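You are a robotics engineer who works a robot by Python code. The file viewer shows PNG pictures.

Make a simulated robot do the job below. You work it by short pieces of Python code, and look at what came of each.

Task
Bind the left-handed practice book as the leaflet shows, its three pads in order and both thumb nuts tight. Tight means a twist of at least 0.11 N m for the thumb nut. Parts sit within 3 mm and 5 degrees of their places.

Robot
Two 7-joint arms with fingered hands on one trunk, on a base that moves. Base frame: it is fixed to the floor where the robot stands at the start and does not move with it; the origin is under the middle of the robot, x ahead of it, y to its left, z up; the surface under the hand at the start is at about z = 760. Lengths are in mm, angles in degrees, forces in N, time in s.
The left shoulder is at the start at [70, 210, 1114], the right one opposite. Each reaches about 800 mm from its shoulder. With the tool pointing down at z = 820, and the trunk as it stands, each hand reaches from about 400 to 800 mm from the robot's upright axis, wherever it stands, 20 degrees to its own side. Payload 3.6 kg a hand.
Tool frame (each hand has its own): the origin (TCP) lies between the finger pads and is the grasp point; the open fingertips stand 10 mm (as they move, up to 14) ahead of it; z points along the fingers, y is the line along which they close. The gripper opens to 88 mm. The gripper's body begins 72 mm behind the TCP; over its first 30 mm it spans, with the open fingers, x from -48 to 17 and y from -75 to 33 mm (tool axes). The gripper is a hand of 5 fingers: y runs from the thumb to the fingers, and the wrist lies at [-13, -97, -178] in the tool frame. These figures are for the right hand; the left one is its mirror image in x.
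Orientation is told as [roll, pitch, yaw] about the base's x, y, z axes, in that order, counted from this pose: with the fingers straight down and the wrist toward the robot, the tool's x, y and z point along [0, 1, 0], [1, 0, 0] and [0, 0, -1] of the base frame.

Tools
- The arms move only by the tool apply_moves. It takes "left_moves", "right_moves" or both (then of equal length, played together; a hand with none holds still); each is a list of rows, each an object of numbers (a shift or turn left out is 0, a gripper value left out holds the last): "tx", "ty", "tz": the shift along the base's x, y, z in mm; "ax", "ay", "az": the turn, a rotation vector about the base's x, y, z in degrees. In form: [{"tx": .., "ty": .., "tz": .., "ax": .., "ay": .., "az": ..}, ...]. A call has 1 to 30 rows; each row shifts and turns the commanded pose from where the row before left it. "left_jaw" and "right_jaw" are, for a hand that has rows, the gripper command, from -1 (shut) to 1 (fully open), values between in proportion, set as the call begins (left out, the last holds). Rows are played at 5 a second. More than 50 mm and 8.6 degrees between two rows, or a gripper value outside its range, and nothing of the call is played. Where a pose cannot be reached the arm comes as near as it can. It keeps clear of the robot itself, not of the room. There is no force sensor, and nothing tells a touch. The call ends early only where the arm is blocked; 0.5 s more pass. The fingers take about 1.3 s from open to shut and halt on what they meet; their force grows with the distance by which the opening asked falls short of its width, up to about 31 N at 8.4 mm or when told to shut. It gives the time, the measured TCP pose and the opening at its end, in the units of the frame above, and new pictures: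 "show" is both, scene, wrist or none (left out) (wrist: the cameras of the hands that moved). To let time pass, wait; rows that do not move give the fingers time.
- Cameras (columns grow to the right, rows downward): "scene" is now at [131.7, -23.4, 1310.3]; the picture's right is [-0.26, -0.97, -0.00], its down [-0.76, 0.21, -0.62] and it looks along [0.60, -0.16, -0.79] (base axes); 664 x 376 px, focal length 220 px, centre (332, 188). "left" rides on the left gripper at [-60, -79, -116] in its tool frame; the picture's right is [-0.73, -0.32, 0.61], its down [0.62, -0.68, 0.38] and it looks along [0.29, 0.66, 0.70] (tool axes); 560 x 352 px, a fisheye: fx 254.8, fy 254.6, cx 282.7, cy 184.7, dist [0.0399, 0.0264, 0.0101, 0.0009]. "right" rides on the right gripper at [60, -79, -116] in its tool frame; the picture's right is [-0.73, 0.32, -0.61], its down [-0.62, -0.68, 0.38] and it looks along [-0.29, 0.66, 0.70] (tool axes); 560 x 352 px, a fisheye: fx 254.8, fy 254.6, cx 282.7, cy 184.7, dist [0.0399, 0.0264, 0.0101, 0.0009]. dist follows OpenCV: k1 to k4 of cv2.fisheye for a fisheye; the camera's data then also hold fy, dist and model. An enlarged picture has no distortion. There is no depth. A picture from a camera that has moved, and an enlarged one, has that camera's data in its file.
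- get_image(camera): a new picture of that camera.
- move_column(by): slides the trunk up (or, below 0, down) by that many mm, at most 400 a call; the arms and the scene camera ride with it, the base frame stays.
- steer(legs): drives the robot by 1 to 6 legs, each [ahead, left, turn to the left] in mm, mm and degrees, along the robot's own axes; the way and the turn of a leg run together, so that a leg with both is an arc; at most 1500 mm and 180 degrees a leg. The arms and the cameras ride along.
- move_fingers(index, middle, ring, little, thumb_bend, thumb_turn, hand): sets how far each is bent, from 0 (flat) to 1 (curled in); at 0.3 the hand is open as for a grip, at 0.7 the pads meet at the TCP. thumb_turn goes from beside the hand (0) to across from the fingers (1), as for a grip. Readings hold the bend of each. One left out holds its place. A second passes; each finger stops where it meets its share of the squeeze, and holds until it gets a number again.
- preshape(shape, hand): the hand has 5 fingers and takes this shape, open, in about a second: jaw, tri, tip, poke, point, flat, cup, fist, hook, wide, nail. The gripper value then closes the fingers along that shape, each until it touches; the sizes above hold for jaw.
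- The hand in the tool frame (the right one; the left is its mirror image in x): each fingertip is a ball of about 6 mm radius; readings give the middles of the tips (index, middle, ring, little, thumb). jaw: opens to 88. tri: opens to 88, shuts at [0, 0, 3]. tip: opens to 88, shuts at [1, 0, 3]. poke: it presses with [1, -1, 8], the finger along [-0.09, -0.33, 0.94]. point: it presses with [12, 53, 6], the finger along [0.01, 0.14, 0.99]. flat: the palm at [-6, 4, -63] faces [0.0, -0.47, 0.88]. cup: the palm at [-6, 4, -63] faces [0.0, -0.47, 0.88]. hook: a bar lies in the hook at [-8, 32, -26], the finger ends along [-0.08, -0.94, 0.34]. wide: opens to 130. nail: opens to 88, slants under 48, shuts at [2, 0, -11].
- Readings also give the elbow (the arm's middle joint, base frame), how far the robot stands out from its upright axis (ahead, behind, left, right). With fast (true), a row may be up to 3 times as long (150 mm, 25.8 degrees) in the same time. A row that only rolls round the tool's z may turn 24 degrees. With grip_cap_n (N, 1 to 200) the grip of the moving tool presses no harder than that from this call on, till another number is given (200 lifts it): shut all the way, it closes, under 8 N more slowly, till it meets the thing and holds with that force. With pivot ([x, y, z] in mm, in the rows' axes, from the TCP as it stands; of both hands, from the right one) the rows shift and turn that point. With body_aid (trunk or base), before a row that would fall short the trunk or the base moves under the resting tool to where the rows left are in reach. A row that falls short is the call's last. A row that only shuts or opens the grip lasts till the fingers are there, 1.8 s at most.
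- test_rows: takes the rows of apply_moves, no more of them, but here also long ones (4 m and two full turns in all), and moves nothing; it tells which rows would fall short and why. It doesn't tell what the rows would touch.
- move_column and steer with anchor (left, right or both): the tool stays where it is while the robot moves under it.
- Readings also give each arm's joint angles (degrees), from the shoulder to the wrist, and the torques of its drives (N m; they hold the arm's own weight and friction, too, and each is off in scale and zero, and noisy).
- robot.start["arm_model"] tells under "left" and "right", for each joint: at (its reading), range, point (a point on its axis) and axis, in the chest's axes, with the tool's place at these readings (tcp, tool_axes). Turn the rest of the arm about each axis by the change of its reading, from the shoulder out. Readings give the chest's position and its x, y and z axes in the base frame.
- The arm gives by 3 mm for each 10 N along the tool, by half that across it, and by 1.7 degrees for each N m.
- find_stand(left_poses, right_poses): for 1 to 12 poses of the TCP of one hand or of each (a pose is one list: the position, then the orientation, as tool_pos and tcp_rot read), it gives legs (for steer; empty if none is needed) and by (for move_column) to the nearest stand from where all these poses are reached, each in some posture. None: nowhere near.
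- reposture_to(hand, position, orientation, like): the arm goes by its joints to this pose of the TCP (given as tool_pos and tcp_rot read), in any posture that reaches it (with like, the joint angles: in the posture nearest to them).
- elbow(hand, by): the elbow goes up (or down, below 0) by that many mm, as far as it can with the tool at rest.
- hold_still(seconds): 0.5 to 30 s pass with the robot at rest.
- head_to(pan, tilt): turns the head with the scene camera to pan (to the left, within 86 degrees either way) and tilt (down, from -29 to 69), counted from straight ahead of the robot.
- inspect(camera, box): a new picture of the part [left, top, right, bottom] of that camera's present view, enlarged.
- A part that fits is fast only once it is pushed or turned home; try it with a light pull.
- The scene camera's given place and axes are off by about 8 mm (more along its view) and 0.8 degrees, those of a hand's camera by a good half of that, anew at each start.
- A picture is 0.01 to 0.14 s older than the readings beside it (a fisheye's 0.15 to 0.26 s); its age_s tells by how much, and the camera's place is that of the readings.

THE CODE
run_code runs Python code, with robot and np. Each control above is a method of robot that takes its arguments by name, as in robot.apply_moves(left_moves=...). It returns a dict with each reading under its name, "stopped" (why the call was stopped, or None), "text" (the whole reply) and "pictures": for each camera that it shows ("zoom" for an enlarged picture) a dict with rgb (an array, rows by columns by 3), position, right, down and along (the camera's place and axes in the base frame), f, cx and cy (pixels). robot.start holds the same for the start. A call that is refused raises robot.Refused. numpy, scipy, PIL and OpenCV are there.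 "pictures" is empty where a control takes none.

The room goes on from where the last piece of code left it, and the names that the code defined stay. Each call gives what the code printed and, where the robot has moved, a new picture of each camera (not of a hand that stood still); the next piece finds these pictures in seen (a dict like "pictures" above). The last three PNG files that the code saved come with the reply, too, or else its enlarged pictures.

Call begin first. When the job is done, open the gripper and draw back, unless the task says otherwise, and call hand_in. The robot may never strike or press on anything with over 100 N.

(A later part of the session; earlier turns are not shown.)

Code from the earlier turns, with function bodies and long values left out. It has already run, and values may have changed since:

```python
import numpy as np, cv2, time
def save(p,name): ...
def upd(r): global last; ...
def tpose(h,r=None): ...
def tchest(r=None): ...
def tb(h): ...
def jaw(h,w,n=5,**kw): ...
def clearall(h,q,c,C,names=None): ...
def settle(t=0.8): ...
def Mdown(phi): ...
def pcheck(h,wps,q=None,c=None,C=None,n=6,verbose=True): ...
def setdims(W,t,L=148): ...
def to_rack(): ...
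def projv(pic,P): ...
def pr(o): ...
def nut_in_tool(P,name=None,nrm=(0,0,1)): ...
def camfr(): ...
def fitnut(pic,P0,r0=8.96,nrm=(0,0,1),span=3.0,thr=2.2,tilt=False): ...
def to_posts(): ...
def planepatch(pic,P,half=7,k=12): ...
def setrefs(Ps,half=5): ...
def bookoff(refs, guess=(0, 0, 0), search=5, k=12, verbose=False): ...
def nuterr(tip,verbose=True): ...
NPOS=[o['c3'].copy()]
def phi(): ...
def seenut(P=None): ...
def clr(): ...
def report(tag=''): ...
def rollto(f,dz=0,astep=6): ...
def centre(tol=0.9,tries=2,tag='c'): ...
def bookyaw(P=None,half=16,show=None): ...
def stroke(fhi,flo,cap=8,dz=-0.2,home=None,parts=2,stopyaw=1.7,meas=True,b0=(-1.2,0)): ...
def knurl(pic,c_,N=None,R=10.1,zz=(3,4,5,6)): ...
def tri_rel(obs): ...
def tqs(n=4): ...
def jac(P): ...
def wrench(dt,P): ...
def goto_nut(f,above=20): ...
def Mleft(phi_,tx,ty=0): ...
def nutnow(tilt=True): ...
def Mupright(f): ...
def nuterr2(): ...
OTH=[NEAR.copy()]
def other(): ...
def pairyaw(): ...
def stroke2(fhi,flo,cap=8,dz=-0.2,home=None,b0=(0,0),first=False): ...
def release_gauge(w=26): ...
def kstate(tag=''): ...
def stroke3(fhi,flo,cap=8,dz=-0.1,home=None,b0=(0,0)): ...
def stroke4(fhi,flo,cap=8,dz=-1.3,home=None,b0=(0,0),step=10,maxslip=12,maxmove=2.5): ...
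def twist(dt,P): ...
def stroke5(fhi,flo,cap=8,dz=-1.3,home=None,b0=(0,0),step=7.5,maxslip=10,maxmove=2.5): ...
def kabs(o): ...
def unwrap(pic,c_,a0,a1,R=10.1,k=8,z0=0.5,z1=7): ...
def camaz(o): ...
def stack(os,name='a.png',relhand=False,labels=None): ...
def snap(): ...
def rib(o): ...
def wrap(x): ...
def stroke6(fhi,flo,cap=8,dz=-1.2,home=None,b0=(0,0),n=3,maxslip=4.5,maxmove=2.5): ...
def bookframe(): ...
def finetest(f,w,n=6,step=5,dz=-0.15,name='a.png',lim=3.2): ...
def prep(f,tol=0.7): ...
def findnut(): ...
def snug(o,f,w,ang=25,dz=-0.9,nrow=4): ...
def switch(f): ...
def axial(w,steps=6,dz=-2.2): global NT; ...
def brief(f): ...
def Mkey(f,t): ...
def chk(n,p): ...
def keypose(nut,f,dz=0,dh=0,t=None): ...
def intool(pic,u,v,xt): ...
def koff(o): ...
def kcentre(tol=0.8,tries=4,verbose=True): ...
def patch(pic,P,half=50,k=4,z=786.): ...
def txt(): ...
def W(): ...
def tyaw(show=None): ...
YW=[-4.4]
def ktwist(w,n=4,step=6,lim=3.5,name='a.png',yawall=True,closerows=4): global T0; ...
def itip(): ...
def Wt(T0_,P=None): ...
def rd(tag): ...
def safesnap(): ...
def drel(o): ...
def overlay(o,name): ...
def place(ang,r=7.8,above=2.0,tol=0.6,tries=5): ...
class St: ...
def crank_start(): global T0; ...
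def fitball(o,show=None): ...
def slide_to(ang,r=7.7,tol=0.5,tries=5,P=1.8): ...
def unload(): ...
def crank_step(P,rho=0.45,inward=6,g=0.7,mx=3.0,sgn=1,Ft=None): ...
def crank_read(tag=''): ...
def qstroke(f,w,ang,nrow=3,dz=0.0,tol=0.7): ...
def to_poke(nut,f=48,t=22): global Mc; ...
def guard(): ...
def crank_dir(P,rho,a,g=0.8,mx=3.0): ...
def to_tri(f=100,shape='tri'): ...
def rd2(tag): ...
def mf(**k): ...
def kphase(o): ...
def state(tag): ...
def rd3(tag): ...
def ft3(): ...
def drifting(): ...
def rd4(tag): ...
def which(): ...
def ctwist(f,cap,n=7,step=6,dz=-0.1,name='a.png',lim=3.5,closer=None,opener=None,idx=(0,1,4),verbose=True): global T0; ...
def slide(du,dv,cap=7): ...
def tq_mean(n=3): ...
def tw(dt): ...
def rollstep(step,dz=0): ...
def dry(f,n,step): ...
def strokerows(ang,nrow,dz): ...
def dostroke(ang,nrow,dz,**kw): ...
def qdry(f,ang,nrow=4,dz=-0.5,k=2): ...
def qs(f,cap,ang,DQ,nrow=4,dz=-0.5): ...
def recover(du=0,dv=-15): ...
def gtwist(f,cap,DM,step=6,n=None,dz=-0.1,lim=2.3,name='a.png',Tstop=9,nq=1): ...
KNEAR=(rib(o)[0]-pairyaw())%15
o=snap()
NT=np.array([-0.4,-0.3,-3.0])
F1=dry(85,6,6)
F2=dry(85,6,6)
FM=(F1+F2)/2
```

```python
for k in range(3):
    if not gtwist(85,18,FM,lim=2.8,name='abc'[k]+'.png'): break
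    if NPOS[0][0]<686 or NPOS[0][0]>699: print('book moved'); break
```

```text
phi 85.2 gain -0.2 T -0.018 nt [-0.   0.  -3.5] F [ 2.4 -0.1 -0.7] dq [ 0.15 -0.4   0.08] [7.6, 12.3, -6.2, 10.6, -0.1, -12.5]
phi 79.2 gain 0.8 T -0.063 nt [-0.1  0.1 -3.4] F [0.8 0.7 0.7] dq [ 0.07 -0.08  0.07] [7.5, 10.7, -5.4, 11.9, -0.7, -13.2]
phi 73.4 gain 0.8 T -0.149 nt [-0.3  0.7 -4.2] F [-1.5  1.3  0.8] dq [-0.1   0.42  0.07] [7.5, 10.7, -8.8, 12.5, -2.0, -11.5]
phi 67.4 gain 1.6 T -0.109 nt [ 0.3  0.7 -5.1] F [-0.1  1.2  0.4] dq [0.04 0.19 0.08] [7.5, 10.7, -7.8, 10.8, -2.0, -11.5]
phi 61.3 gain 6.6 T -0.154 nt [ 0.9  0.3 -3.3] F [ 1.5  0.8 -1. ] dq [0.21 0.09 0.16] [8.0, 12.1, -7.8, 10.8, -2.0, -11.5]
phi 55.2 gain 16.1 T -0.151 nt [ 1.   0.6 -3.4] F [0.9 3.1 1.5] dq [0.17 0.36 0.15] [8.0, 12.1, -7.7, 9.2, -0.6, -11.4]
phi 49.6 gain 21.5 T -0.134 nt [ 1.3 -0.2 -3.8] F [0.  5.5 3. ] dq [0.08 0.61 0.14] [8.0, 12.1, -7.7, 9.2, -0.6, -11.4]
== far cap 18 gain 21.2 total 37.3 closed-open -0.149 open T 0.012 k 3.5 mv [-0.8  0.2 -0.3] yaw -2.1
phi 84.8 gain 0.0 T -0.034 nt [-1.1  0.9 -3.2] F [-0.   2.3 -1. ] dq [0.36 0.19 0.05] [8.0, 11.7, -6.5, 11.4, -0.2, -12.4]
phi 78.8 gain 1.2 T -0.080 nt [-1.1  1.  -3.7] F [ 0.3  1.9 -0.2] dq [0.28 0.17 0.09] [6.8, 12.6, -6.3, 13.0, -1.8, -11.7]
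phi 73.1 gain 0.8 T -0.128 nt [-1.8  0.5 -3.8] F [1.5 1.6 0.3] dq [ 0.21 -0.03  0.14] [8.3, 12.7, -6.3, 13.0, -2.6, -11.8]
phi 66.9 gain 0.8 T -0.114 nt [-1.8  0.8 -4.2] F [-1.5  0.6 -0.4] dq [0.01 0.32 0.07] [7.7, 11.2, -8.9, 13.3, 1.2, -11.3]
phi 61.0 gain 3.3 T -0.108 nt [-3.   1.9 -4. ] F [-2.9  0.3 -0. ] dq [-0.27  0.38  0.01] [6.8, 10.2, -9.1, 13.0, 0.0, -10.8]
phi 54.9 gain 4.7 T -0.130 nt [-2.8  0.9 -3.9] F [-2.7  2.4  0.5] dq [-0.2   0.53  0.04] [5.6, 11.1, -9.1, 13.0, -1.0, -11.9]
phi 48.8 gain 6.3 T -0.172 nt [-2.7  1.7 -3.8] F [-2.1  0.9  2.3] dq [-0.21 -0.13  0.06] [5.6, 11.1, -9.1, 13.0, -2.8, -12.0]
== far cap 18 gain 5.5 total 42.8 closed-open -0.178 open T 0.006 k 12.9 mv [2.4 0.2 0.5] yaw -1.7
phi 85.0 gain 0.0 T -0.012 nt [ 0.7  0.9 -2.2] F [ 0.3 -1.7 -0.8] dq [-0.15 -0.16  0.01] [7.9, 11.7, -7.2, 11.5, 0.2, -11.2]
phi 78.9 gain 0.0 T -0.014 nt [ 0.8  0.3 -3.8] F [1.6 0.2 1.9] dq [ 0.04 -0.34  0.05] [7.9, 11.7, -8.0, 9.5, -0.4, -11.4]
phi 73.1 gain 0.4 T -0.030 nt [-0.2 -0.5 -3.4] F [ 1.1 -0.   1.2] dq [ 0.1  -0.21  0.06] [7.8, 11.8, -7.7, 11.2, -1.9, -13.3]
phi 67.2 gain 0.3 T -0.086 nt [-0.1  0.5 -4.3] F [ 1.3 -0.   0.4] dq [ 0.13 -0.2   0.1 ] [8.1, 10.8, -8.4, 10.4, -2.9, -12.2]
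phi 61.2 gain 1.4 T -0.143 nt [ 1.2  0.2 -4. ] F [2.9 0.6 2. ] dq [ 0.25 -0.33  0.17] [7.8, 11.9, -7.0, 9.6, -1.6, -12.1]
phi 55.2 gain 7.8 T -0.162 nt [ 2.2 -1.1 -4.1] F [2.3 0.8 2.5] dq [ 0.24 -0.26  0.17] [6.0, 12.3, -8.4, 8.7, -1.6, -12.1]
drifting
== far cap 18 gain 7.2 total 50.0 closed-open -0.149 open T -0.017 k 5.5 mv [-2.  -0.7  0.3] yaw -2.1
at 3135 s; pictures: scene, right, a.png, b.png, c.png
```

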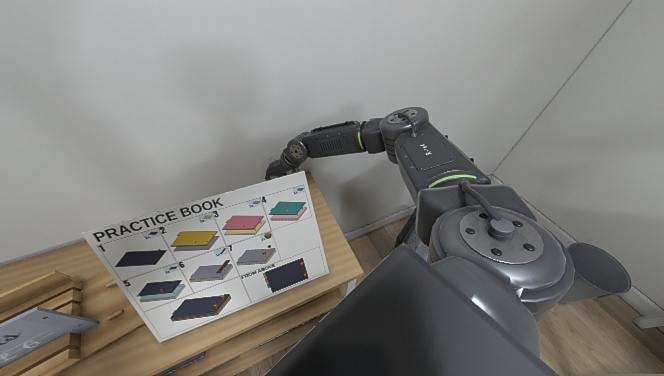

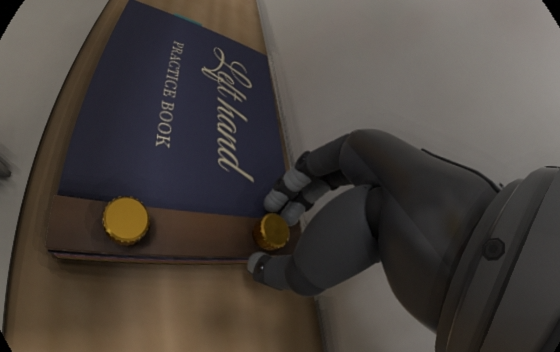

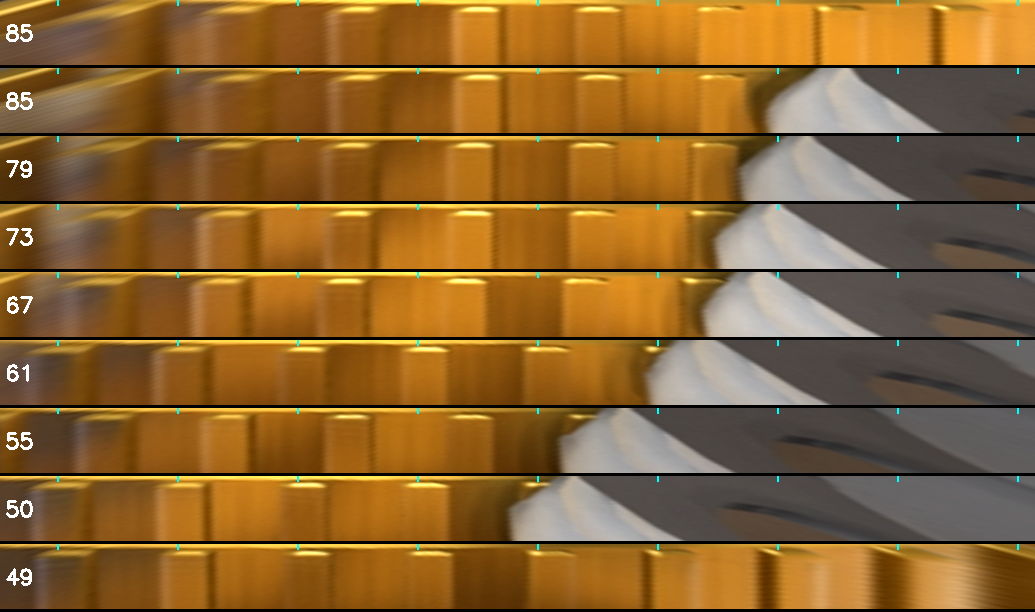

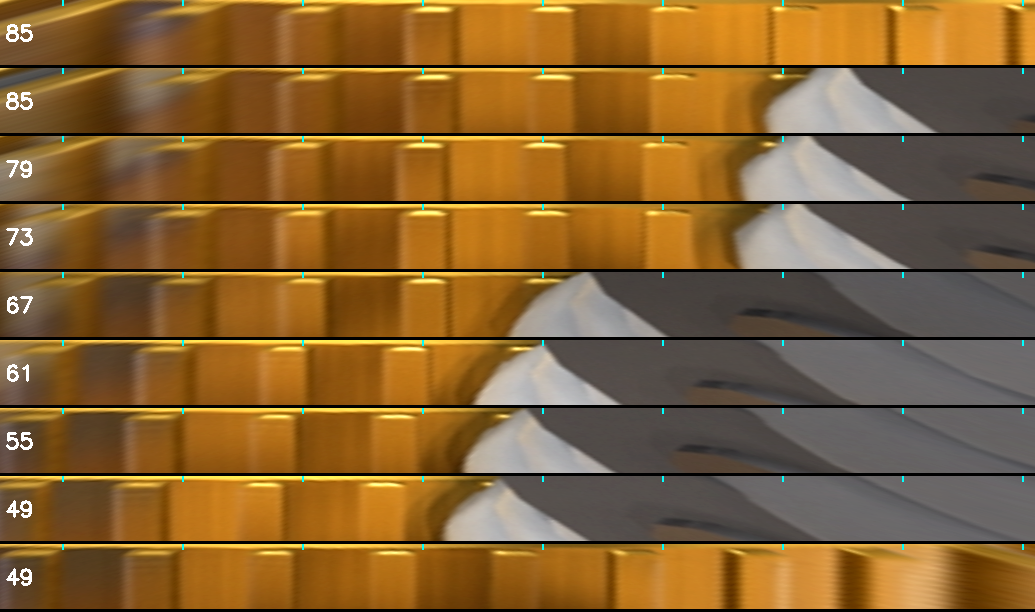

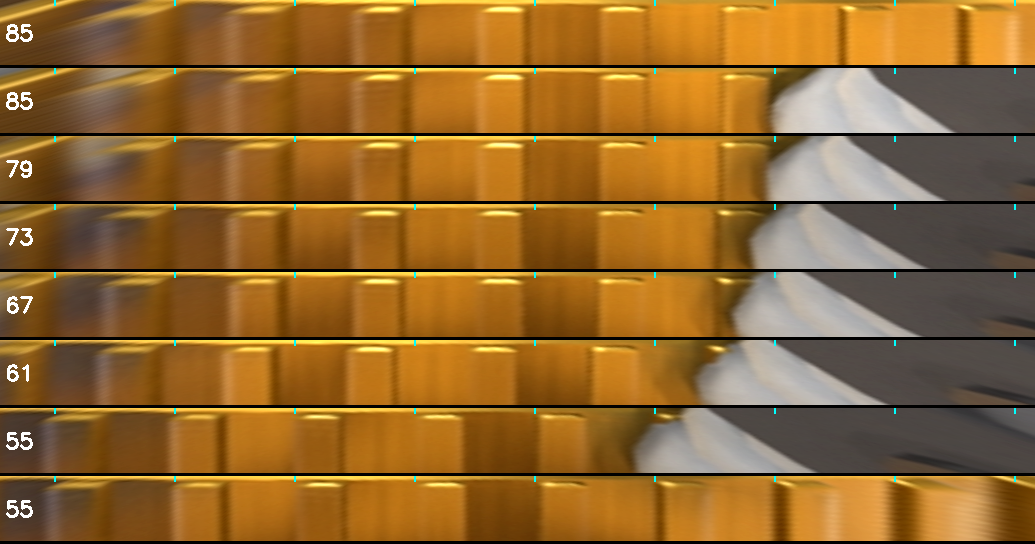

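```python
NT=np.array([-0.6,-0.3,-3.0])
for k in range(3):
    if not gtwist(85,18,FM,lim=2.8,name='abc'[k]+'.png'): break
    if NPOS[0][0]<686 or NPOS[0][0]>699: print('book moved'); break
```

```text
phi 85.0 gain 0.0 T 0.013 nt [-0.4  0.1 -3.3] F [-1.2  0.1 -0.9] dq [ 0.03  0.12 -0.02] [7.4, 11.7, -9.6, 10.9, -0.4, -12.1]
phi 78.9 gain 0.4 T -0.074 nt [-1.   0.5 -3.3] F [-1.5 -0.8  0.6] dq [-0.29  0.18 -0.  ] [7.6, 11.1, -9.6, 10.9, -1.1, -12.5]
phi 73.1 gain 0.9 T -0.095 nt [-1.6  1.1 -3.7] F [-2.8 -0.1  0.4] dq [-0.32  0.41 -0.01] [7.6, 11.1, -9.3, 12.0, -2.5, -11.8]
phi 67.0 gain 0.9 T -0.115 nt [-0.9  1.3 -3.8] F [-1.4  0.5  0.5] dq [-0.16  0.25  0.04] [7.6, 11.1, -9.3, 12.0, -3.4, -11.9]
phi 61.1 gain 1.0 T -0.164 nt [-0.9  1.  -3.4] F [-2.2  1.1  0.1] dq [-0.21  0.4   0.06] [9.4, 11.1, -8.9, 10.9, -1.7, -11.2]
phi 55.5 gain 5.6 T -0.142 nt [-0.1  0.9 -2.9] F [-1.4  1.6  0.9] dq [-0.06  0.27  0.08] [8.4, 12.0, -8.9, 10.9, -2.5, -12.8]
phi 49.3 gain 15.5 T -0.202 nt [ 0.1  0.9 -3.5] F [-1.4  0.6  1.5] dq [-0.12 -0.1   0.1 ] [8.3, 10.7, -8.9, 10.9, -1.1, -11.9]
== far cap 18 gain 14.7 total 64.7 closed-open -0.209 open T 0.006 k 5.6 mv [-0.   0.1  0.7] yaw -2.0
phi 84.9 gain -0.2 T 0.016 nt [-2.   1.  -3.4] F [-0.7  0.8 -1.6] dq [0.24 0.12 0.  ] [6.5, 12.1, -8.4, 12.7, 1.0, -12.0]
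phi 79.1 gain -0.1 T -0.039 nt [-2.   1.2 -3.5] F [-2.5  1.   1.4] dq [-0.12  0.46 -0.03] [7.6, 11.5, -7.7, 13.6, -0.2, -12.0]
phi 73.2 gain 0.3 T -0.101 nt [-1.5  1.3 -3.9] F [-2.5  0.7  2.9] dq [-0.38  0.33 -0.01] [8.2, 10.7, -7.7, 13.6, -0.9, -11.3]
phi 66.9 gain 0.2 T -0.120 nt [-3.9  1.5 -4.2] F [-1.6  2.3  3. ] dq [-0.16  0.31  0.04] [7.9, 9.4, -7.7, 13.6, -2.2, -10.8]
drifting
== far cap 18 gain 0.3 total 65.0 closed-open -0.108 open T -0.013 k 5.4 mv [ 1.5  0.4 -0.6] yaw -1.5
phi 85.1 gain -0.2 T 0.042 nt [-1.1 -0.7 -4.1] F [-0.2  1.6 -1.8] dq [0.4  0.04 0.01] [6.3, 10.9, -6.8, 11.8, -0.5, -12.6]
phi 79.3 gain 0.1 T -0.018 nt [-0.9 -0.5 -3.6] F [-0.2  0.5 -1. ] dq [0.17 0.1  0.03] [6.3, 10.9, -7.0, 12.4, -1.8, -13.6]
phi 73.0 gain 0.6 T -0.145 nt [-2.4  0.6 -4.2] F [-1.7  1.1  2.5] dq [-0.24  0.3   0.05] [7.2, 9.9, -7.1, 12.7, 0.1, -12.7]
phi 67.4 gain 0.5 T -0.003 nt [-2.5  1.  -4.1] F [-0.4  1.3 -0.1] dq [0.15 0.19 0.02] [8.4, 9.9, -9.8, 12.0, 0.1, -12.7]
phi 61.3 gain 0.8 T -0.201 nt [-3.   0.9 -3.2] F [-2.1  3.1  1.2] dq [-0.11  0.63  0.1 ] [8.4, 9.9, -9.8, 12.0, -2.2, -12.7]
phi 55.2 gain 1.5 T -0.114 nt [-2.6  0.7 -3. ] F [-2.2  0.8  0.7] dq [-0.02  0.01  0.07] [7.1, 9.8, -9.8, 12.0, -2.2, -12.7]
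phi 49.3 gain 7.0 T -0.194 nt [-2.8  0.3 -3.4] F [-2.6  0.9  3.3] dq [-0.25 -0.35  0.05] [6.8, 9.9, -9.8, 12.0, -2.2, -12.7]
== far cap 18 gain 6.4 total 71.3 closed-open -0.195 open T 0.003 k 14.0 mv [-0.5  1.7 -0.3] yaw -1.3
book moved
at 3178 s; pictures: scene, right, a.png, b.png, c.png
```

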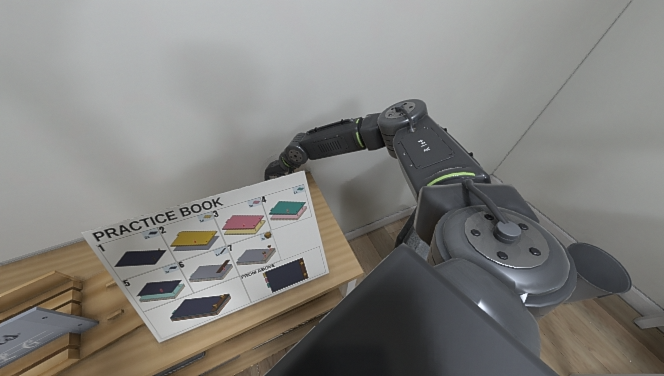

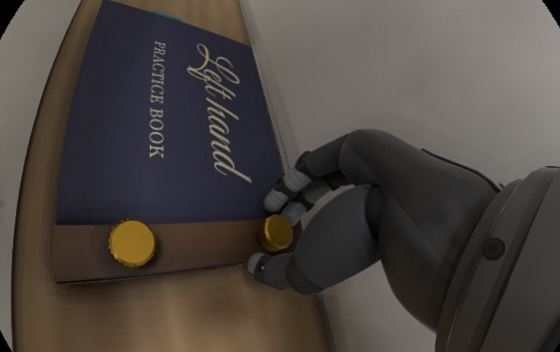

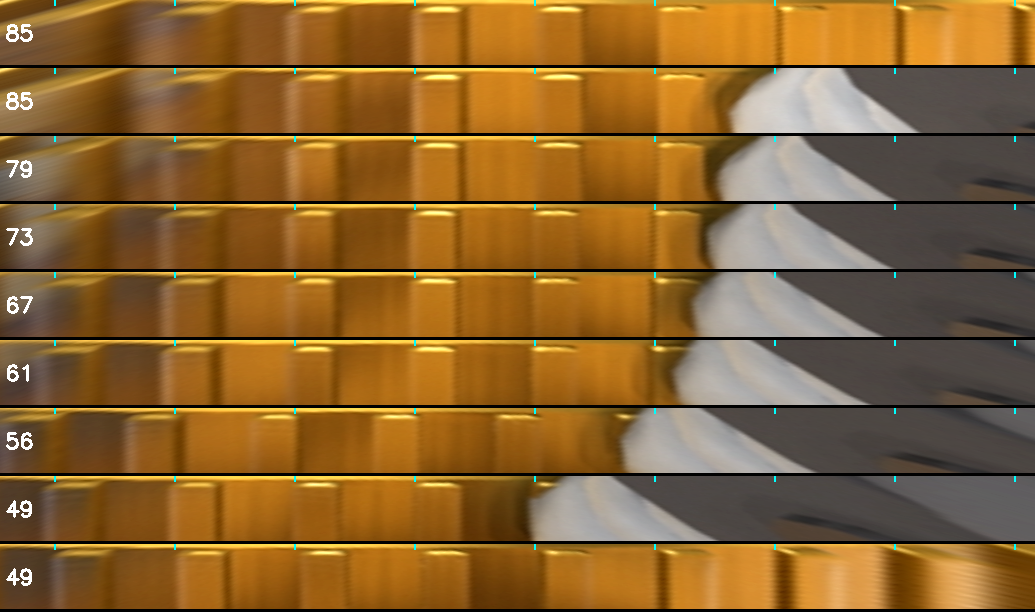

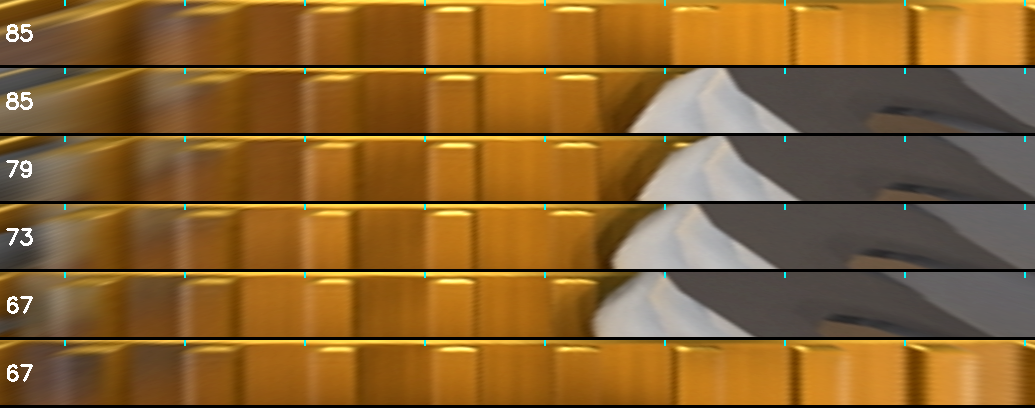

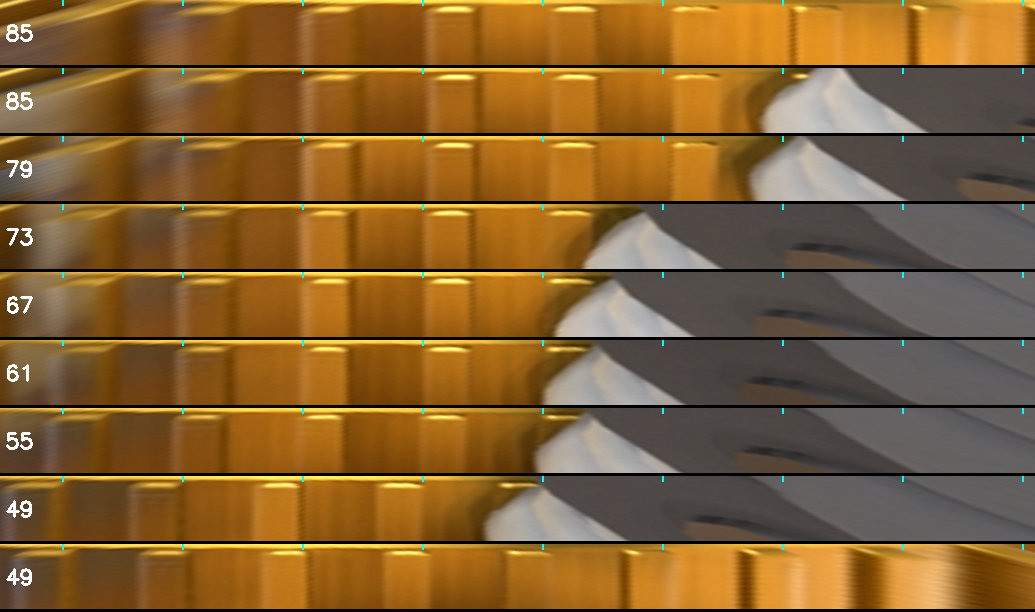

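```python
rollto(75,astep=7); settle(0.5)
o=snap(); NPOS[0]=o['c3'].copy(); other(); KFAR=(rib(o)[0]-pairyaw())%15; print('k far',KFAR,NPOS,OTH)
for f in (106,100,85,70):
    r_=pcheck('right',[(NPOS[0]+[0,0,26],Mdown(80)),(OTH[0]+[0,0,26],Mdown(95)),(OTH[0]+NT,Mdown(f))],verbose=False); cl=clearall('right',r_[2],*tchest()); print(f,r_[0],round(r_[1],1),r_[2].round(0),cl['leaf'],cl['wall'])
NT=np.array([0,-0.4,-3.0])
switch(100); print(which()); YW[0]=pairyaw()
o=snap(); print('k near',(rib(o)[0]-pairyaw())%15, KNEAR)
slide(13,-1,cap=9)
```

```text
k far 14.189081798369102 [array([ 699.901, -538.799,  807.83 ])] [array([ 619.997, -537.12 ,  808.067])]
106 15 0.0 [ 67.  46. -89.  71. 119. -58. -81.] (56, 'fore') (64, 'wrist')
100 15 0.0 [ 67.  48. -90.  75. 118. -54. -74.] (56, 'fore') (73, 'wrist')
85 15 0.0 [ 68.  52. -93.  83. 111. -42. -55.] (42, 'cam') (93, 'hand')
70 15 0.0 [ 71.  55. -99.  90.  97. -31. -28.] (21, 'cam') (100, 'hand')
right width 33.5 [[7.2, 22.4, 2.6], [-7.8, 22.9, 3.4], [-21.1, -6.4, -46.9], [-30.1, -6.5, -51.8], [0.6, -23.2, 2.3]]
right T [ 621.983 -536.929  834.9  ] z [ 0.003 -0.    -1.   ] y [0.087 0.996 0.   ] w 33.5 q [73.0, 53.9, -94.8, 85.8, 110.9, -42.9, -52.2] elb [ 427. -826. 1113.] chest [  52. -477. 1176.] (28, 'leaf', 'cam')
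right T [ 620.179 -537.707  823.4  ] z [-0.002  0.003 -1.   ] y [-0.177  0.984  0.003] w 33.5 q [69.6, 49.3, -90.3, 76.7, 117.7, -54.5, -72.6] elb [ 434. -804. 1098.] chest [  52. -477. 1176.] (55, 'table', 'fing')
right width 24.2 [[8.6, 19.2, 3.4], [-7.5, 18.6, 2.8], [-21.1, -6.4, -46.9], [-30.1, -6.5, -51.8], [0.0, -19.7, 2.9]]
near
k near 7.527370555023522 7.47529004239421
[7.5, 13.9, 3.7, -5.9, 12.8, 2.4, 0.3, -12.7, 3.2]
slid True True [ 631.  -537.4  806.7] [ 710.7 -535.6  807. ] 1.3
at 3197 s; pictures: scene, right, 6371_zoom.png, 6377_zoom.png, 6378_zoom.png
```

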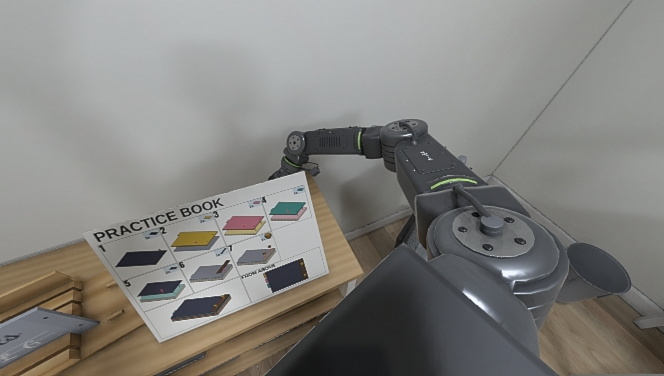

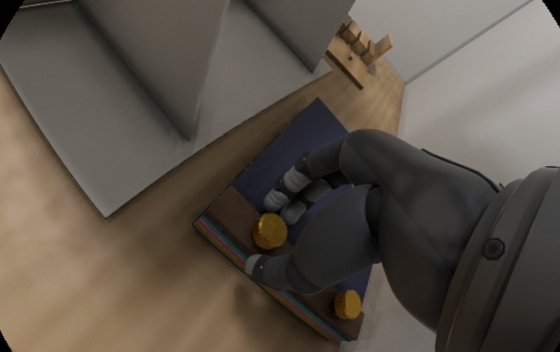

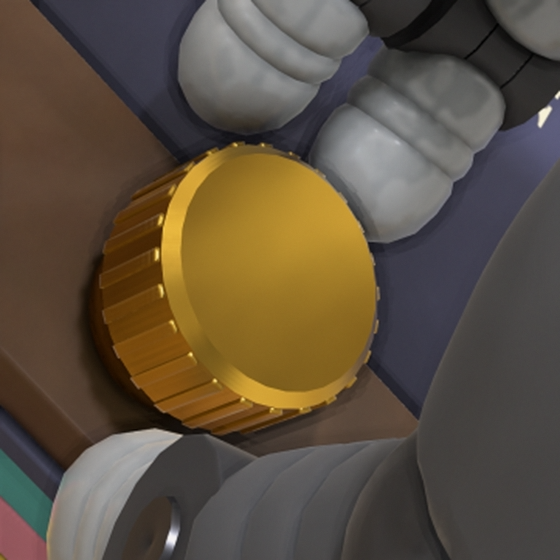

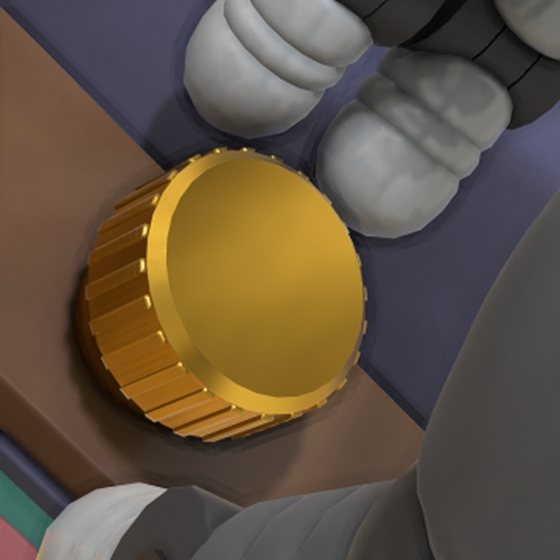

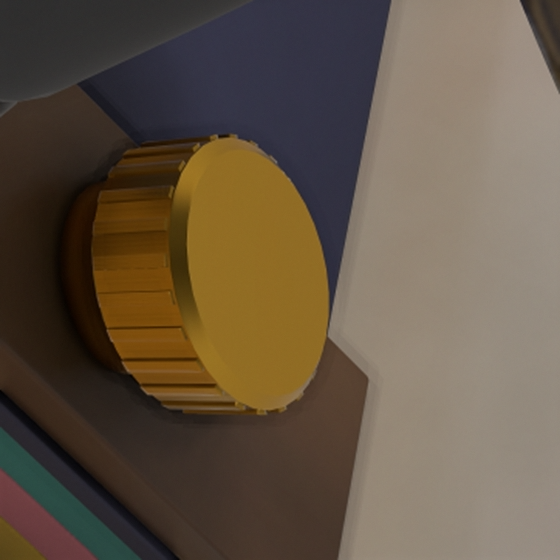

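```python
NT=np.array([-0.5,-0.3,-3.0])
jaw('right',30,n=3,grip_cap_n=200)
E1=dry(108,6,6); E2=dry(108,6,6); EM=(E1+E2)/2
print([round(tw(d),3) for d in E2-E1])
for k in range(2):
    if not gtwist(108,18,EM,lim=2.8,name='ab'[k]+'.png'): break
```

```text
right width 28.4 [[7.0, 20.8, 4.1], [-7.9, 21.1, 3.9], [-21.4, -6.0, -46.8], [-30.8, -6.3, -52.3], [-0.4, -21.8, 3.6]]
[-0.0, 0.022, 0.044, 0.02, -0.001, 0.028, -0.015]
phi 108.0 gain 0.3 T -0.038 nt [-0.4 -0.7 -2.8] F [ 1.4 -0.9 -1.2] dq [-0.02 -0.23  0.06] [8.1, 9.3, -6.2, 11.8, 0.2, -13.2]
phi 101.9 gain 0.5 T 0.015 nt [-1.7 -1.1 -3. ] F [-0.  -0.7 -0.4] dq [-0.02 -0.08 -0.  ] [7.2, 9.8, -5.4, 12.7, -0.8, -13.1]
phi 96.3 gain 1.1 T -0.133 nt [-2.8 -0.4 -3.5] F [-2.5  1.3  1.7] dq [-0.1   0.66  0.02] [6.9, 9.7, -10.2, 11.6, 1.6, -12.0]
phi 90.1 gain 1.8 T -0.117 nt [-3.   0.4 -3. ] F [-1.8  2.8  0.9] dq [0.09 0.62 0.04] [6.9, 9.7, -10.2, 11.6, -0.1, -11.9]
phi 84.1 gain 1.0 T -0.107 nt [-3.5  0.5 -3.5] F [-1.3  1.2  2.1] dq [-0.09  0.16  0.06] [6.5, 7.8, -8.8, 12.7, -1.8, -11.9]
drifting
== near cap 18 gain 0.4 total 82.1 closed-open -0.110 open T 0.003 k 7.3 mv [ 1.3 -0.4 -0.2] yaw 1.7
phi 108.0 gain 0.3 T 0.030 nt [ 1.  -0.4 -2. ] F [-0.4  2.  -0.7] dq [ 0.38  0.09 -0.01] [6.8, 12.6, -7.9, 11.3, -1.3, -13.5]
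phi 102.3 gain 0.7 T -0.067 nt [-0.5 -0.3 -3.4] F [-1.8  1.3  0. ] dq [ 0.06  0.5  -0.  ] [7.2, 12.1, -7.9, 11.3, -1.3, -12.1]
phi 96.0 gain 0.6 T -0.002 nt [ 1.3 -0.8 -3.2] F [ 0.   0.3 -0. ] dq [ 0.06  0.11 -0.  ] [6.9, 13.8, -8.2, 10.1, -3.4, -12.1]
phi 90.3 gain 0.7 T -0.070 nt [ 1.3 -1.3 -3.9] F [ 1.3  2.4 -0.2] dq [0.39 0.07 0.11] [7.6, 12.1, -8.2, 10.1, -3.4, -12.1]
phi 84.2 gain 2.0 T -0.126 nt [ 1.1  0.1 -3.1] F [0.8 1.  0.4] dq [0.16 0.02 0.12] [8.5, 11.5, -7.7, 9.7, -3.4, -12.1]
phi 78.4 gain 1.5 T -0.141 nt [ 3.3 -0.3 -3. ] F [ 0.8  1.3 -0.4] dq [0.28 0.13 0.16] [8.0, 13.3, -7.5, 8.4, -2.3, -10.6]
drifting
== near cap 18 gain 2.3 total 84.5 closed-open -0.128 open T -0.013 k 5.0 mv [-3.   2.3 -0.3] yaw 1.6
at 3260 s; pictures: scene, right, a.png, b.png
```

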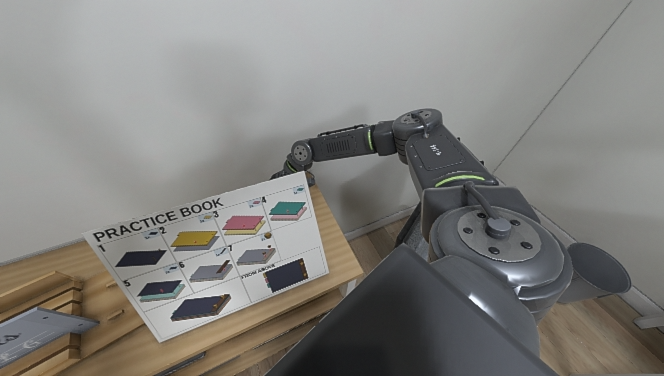

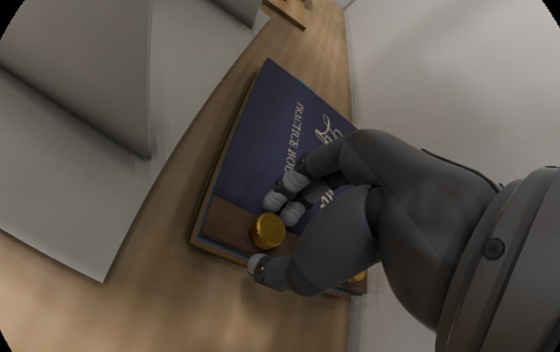

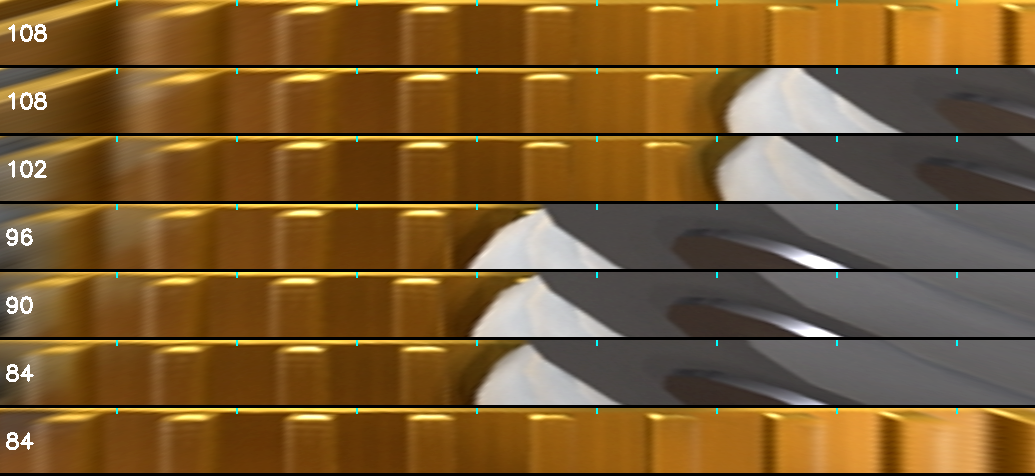

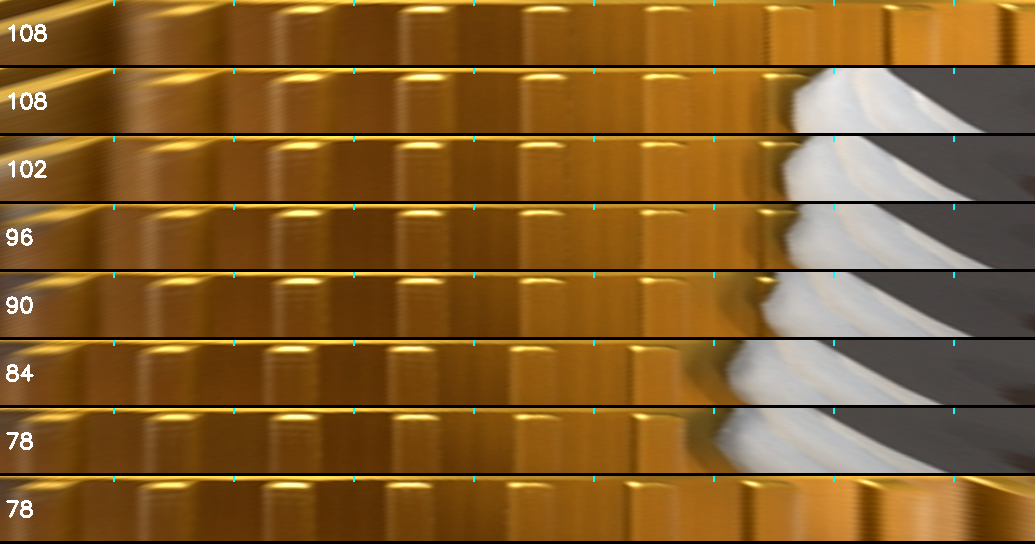

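```python
NT=np.array([-0.5,-0.2,-3.0])
for k in range(3):
    if not gtwist(106,18,EM,lim=2.8,name='abc'[k]+'.png'): break
    if NPOS[0][0]<622 or NPOS[0][0]>640: print('book moved'); break
```

```text
phi 105.9 gain -0.0 T 0.017 nt [-1.1 -0.8 -5.5] F [ 0.  -1.3 -1.3] dq [-0.08  0.03 -0.02] [7.2, 10.5, -7.2, 12.4, -0.3, -12.3]
phi 100.1 gain 0.5 T -0.141 nt [-0.9 -0.2 -5.2] F [-2.  -0.3 -0.4] dq [-0.16  0.52  0.04] [7.2, 10.5, -7.0, 13.6, -1.0, -13.3]
phi 94.2 gain 1.0 T -0.062 nt [-2.7 -0.5 -5. ] F [-2.1  1.  -1.4] dq [ 0.08  0.55 -0.  ] [7.1, 10.4, -7.7, 13.1, 0.8, -12.0]
phi 87.9 gain 1.3 T -0.095 nt [-2.8 -0.4 -5.2] F [-3.8  1.8  2.1] dq [-0.23  0.82 -0.04] [7.1, 9.1, -6.5, 12.5, -0.2, -13.4]
phi 82.0 gain 1.8 T -0.159 nt [-2.7  0.5 -5.8] F [-2.   1.1  2.6] dq [-0.26  0.42  0.04] [7.1, 9.1, -9.7, 13.4, -1.1, -13.0]
phi 75.9 gain 2.3 T -0.175 nt [-2.3 -0.3 -6. ] F [-2.3  1.2  2.7] dq [-0.32  0.45  0.04] [8.1, 8.5, -7.6, 12.6, -1.5, -11.9]
drifting
== near cap 18 gain 2.0 total 86.5 closed-open -0.144 open T -0.029 k 3.8 mv [ 2.   0.3 -0.5] yaw 0.8
phi 105.7 gain 0.1 T -0.025 nt [-0.5 -0.3 -3.9] F [ 0.9  1.1 -0.8] dq [ 0.22 -0.1   0.06] [7.2, 10.7, -6.1, 12.2, 0.4, -13.3]
phi 100.0 gain 0.3 T 0.005 nt [-1.3 -0.  -3. ] F [-0.8  0.8 -0.8] dq [ 0.2   0.16 -0.  ] [7.2, 10.7, -7.0, 12.5, -1.9, -12.8]
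phi 94.1 gain 1.5 T -0.108 nt [-0.8  0.5 -3. ] F [ 0.   0.6 -0.1] dq [0.13 0.16 0.09] [7.2, 10.7, -9.1, 10.5, -1.4, -12.1]
phi 88.0 gain 1.2 T -0.031 nt [-0.8  0.8 -2.9] F [-0.  -0.4  0.1] dq [ 0.1  -0.01  0.04] [7.5, 12.5, -7.7, 10.7, -1.4, -12.1]
phi 82.1 gain 2.0 T -0.141 nt [ 0.8  0.5 -2.8] F [1.8 0.  0.1] dq [ 0.12 -0.2   0.14] [7.5, 12.5, -7.7, 10.8, -1.4, -12.1]
phi 76.3 gain 4.5 T -0.185 nt [ 1.1  0.1 -2.2] F [1.1 0.  0.2] dq [ 0.05 -0.03  0.15] [7.5, 12.5, -6.5, 10.2, -1.4, -12.1]
phi 70.3 gain 10.2 T -0.109 nt [ 3.4  0.  -2.5] F [ 0.3 -0.  -0.4] dq [0.14 0.05 0.11] [8.7, 13.2, -8.7, 7.9, -0.1, -12.3]
drifting
== near cap 18 gain 12.1 total 98.6 closed-open -0.121 open T 0.012 k 6.2 mv [-3.1  1.9 -1. ] yaw 1.2
phi 105.7 gain -0.0 T -0.036 nt [-0.4 -0.  -3.2] F [-1.9 -0.1  0.4] dq [-0.15  0.45 -0.04] [8.8, 9.9, -7.5, 11.2, -0.1, -14.1]
phi 100.1 gain 0.5 T -0.102 nt [-1.1 -0.3 -3. ] F [-1.4  0.3 -0.1] dq [-0.07  0.4   0.03] [7.6, 10.5, -7.5, 11.2, -1.2, -12.6]
phi 94.0 gain -0.3 T -0.081 nt [-1.  -0.8 -3.8] F [-1.6 -0.1 -1.4] dq [-0.06  0.45  0.01] [7.6, 10.5, -7.5, 11.2, -2.1, -13.4]
phi 88.0 gain 0.3 T -0.155 nt [-1.2 -0.9 -3.4] F [-2.6  2.1 -0.4] dq [0.01 0.74 0.05] [7.0, 9.2, -8.9, 11.0, -3.5, -13.6]
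phi 82.1 gain 0.6 T -0.125 nt [-2.3 -0.6 -3.8] F [-1.6  1.7 -0.2] dq [0.06 0.52 0.06] [7.0, 9.2, -9.0, 11.9, -3.5, -13.6]
phi 76.0 gain 4.6 T -0.202 nt [-0.7 -0.4 -3.7] F [-0.3  0.6 -0.8] dq [0.02 0.29 0.14] [8.5, 9.6, -9.8, 11.1, -2.9, -13.6]
phi 70.1 gain 11.3 T -0.187 nt [-0.7 -0.1 -3.6] F [-0.4  0.1 -0.4] dq [-0.03  0.18  0.12] [8.5, 9.6, -9.8, 11.1, -2.9, -13.6]
LOST
at 3311 s; pictures: scene, right, a.png, b.png, c.png
```

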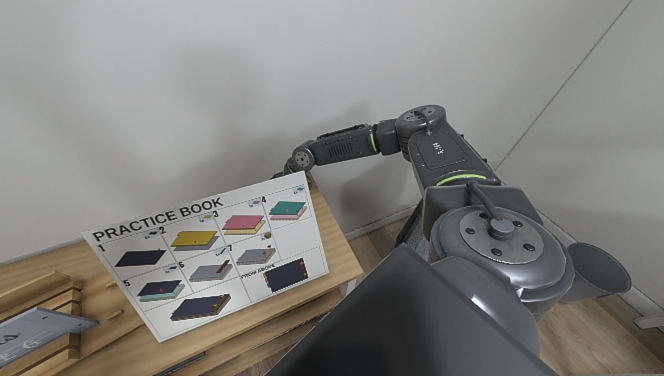

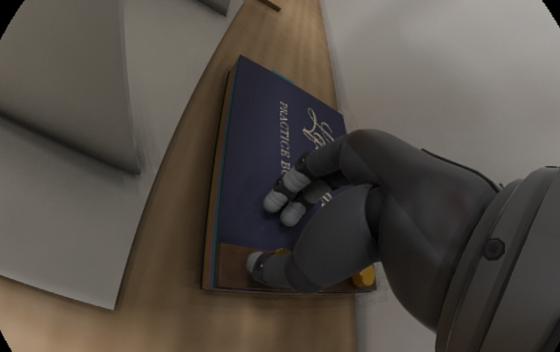

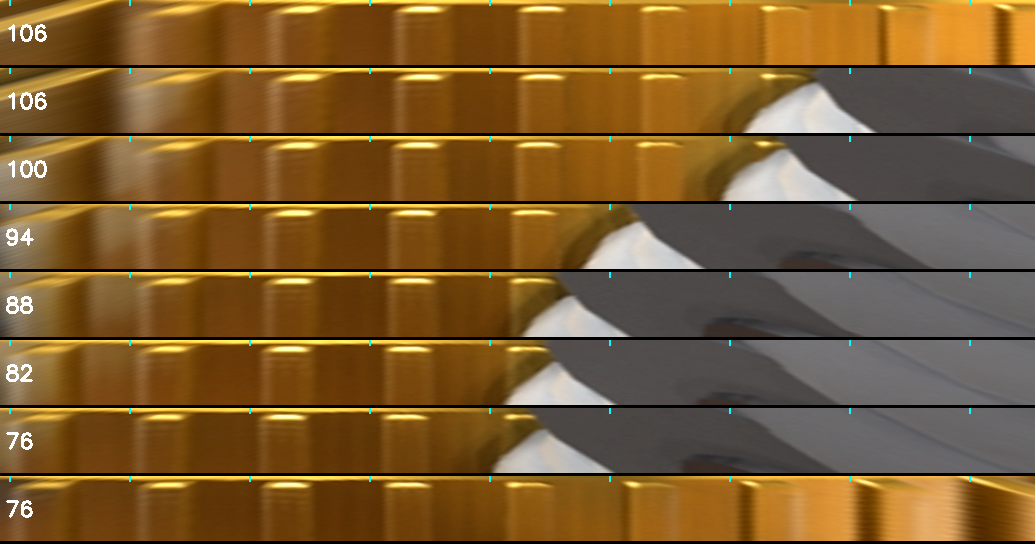

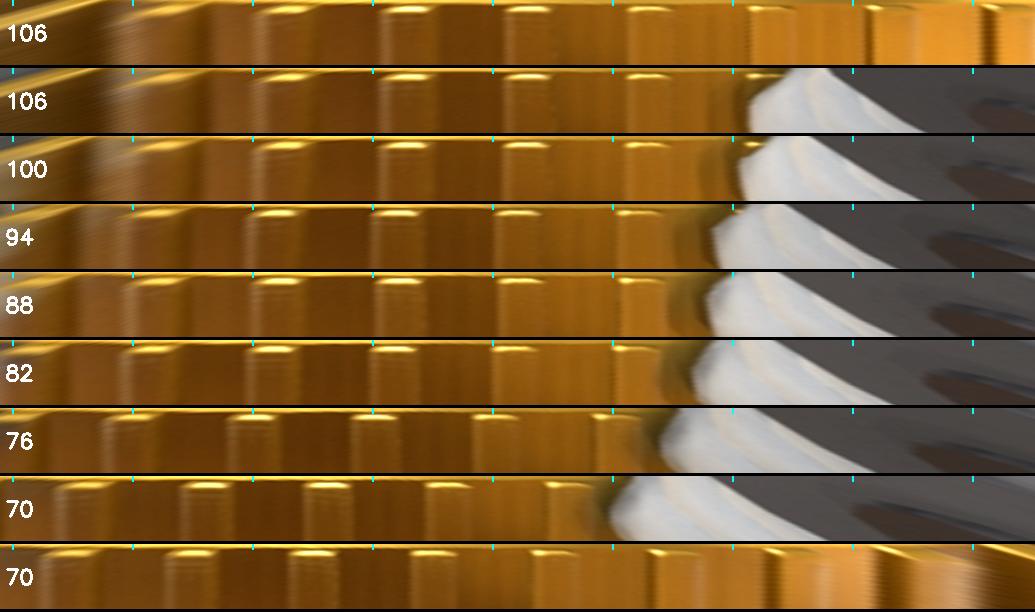

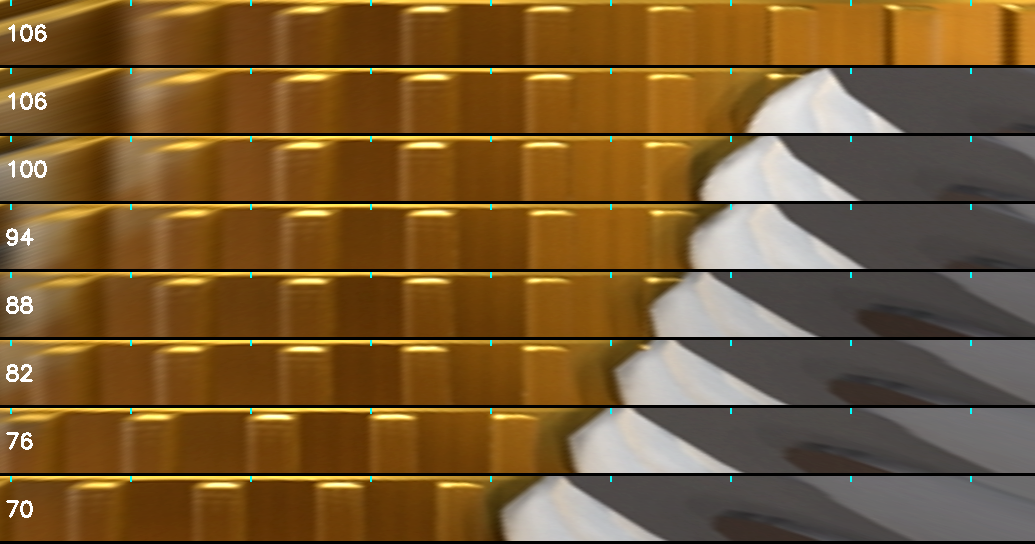

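```python
print(tpose('right')); print(NPOS,OTH,YW,NT); print(phi())
```

```text
(array([ 631.997, -533.594,  803.6  ]), array([[-0.938,  0.345, -0.006],
       [ 0.345,  0.938,  0.004],
       [ 0.007,  0.002, -1.   ]]))
[array([ 632.661, -533.967,  807.211])] [array([ 710.417, -532.941,  808.372])] [1.2] [-0.5 -0.2 -3. ]
69.79999999999998
at 3311 s; pictures: none, as the robot has not moved
```

```python
pic,bl=recover(8,-18)
print(tpose('right'))
```

```text
right width 31.1 [[8.7, 21.6, 3.0], [-7.5, 21.9, 2.6], [-20.3, -6.0, -46.2], [-30.9, -6.7, -51.9], [-0.1, -23.0, 2.6]]
blob 152 [240. 248.] [ 636.7 -555.8  807. ]
blob 255 [320. 306.] [ 718.6 -547.1  807. ]
(array([ 638.668, -550.284,  839.7  ]), array([[-0.985, -0.17 , -0.007],
       [-0.17 ,  0.985, -0.001],
       [ 0.007,  0.   , -1.   ]]))
at 3315 s; pictures: scene, right, r.png
```

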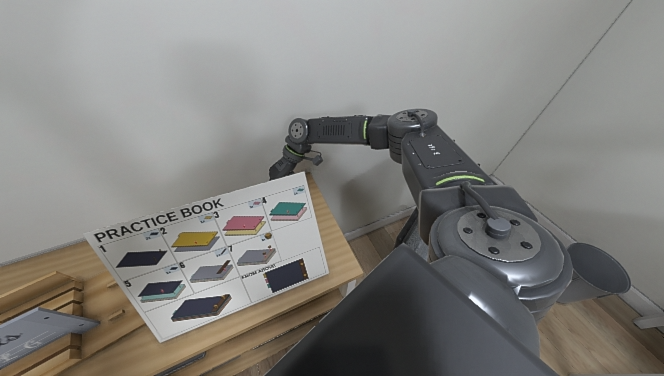

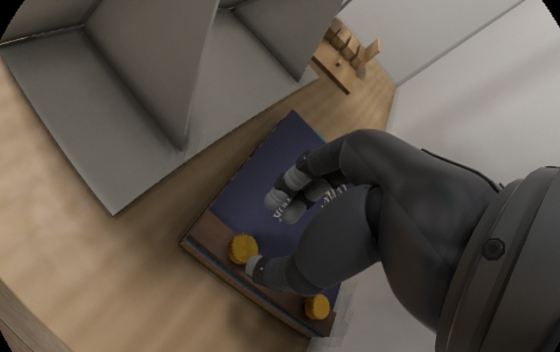

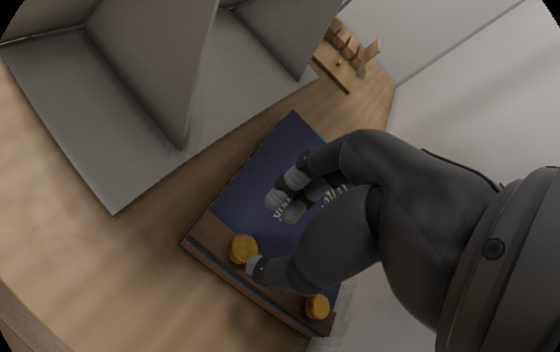

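```python
z=robot.inspect(camera='scene',box=[80,165,335,345])['pictures']['zoom']; save(z,'a.png')
z=robot.inspect(camera='right',box=[165,195,345,345])['pictures']['zoom']; save(z,'b.png')
z=robot.inspect(camera='right',box=[170,100,380,260])['pictures']['zoom']; save(z,'c.png')
```

```text
at 3315 s; pictures: a.png, b.png, c.png
```

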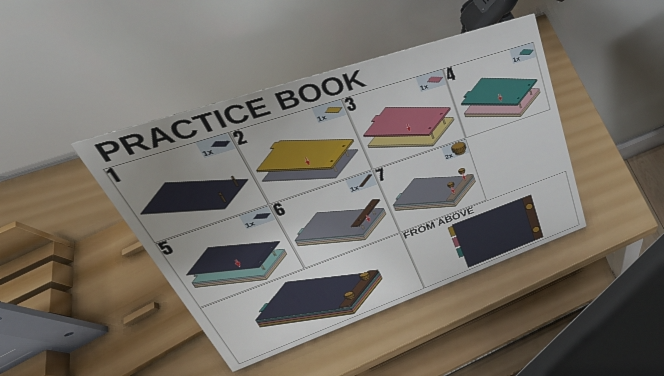

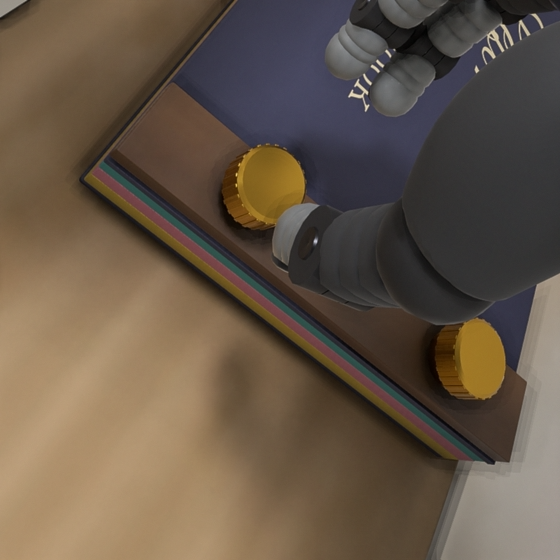

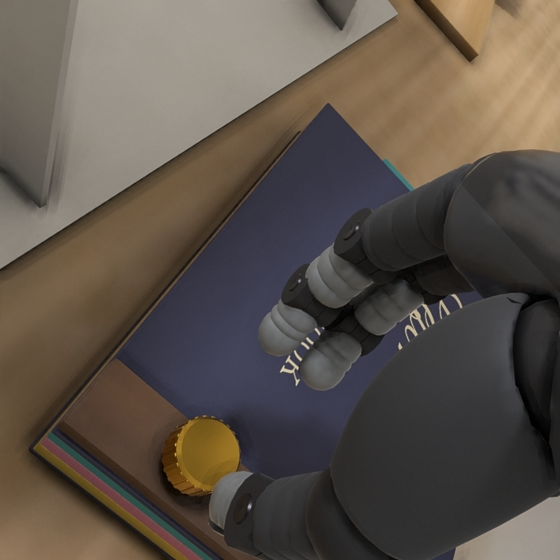

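```python
P,R=tpose('right')
for tgt in [(655,-560,870),(655,-560,920),(660,-570,980)]:
    try: print(tgt,pcheck('right',[(np.array(tgt,float),R)]))
    except Exception as e: print('err',e)
```

```text
[ 655. -560.  870.] [ 75.  48. -89.  68. 122. -63. -76.] elb [ 442. -799. 1120.] {'wall': (37, 'wrist')}
worst {'leaf': (70, 'cam'), 'wall': (37, 'wrist')} err 0.0
(655, -560, 870) (37, 0.00041725431674568034, array([ 74.856,  48.477, -89.434,  68.372, 121.655, -63.285, -76.271]))
[ 655. -560.  920.] [ 80.  51. -89.  72. 121. -67. -72.] elb [ 441. -808. 1141.] {'wall': (37, 'wrist')}
worst {'leaf': (64, 'cam'), 'wall': (37, 'wrist')} err 0.0
(655, -560, 920) (37, 0.0003720280824118784, array([ 80.082,  50.664, -88.894,  72.275, 121.348, -66.974, -71.502]))
[ 660. -570.  980.] [ 86.  52. -88.  73. 122. -73. -68.] elb [ 439. -814. 1165.] {'wall': (32, 'wrist')}
worst {'leaf': (62, 'cam'), 'wall': (32, 'wrist')} err 0.0
(660, -570, 980) (32, 0.0007315519690603773, array([ 86.158,  52.106, -87.51 ,  72.605, 122.133, -73.453, -68.485]))
at 3315 s; pictures: none, as the robot has not moved
```

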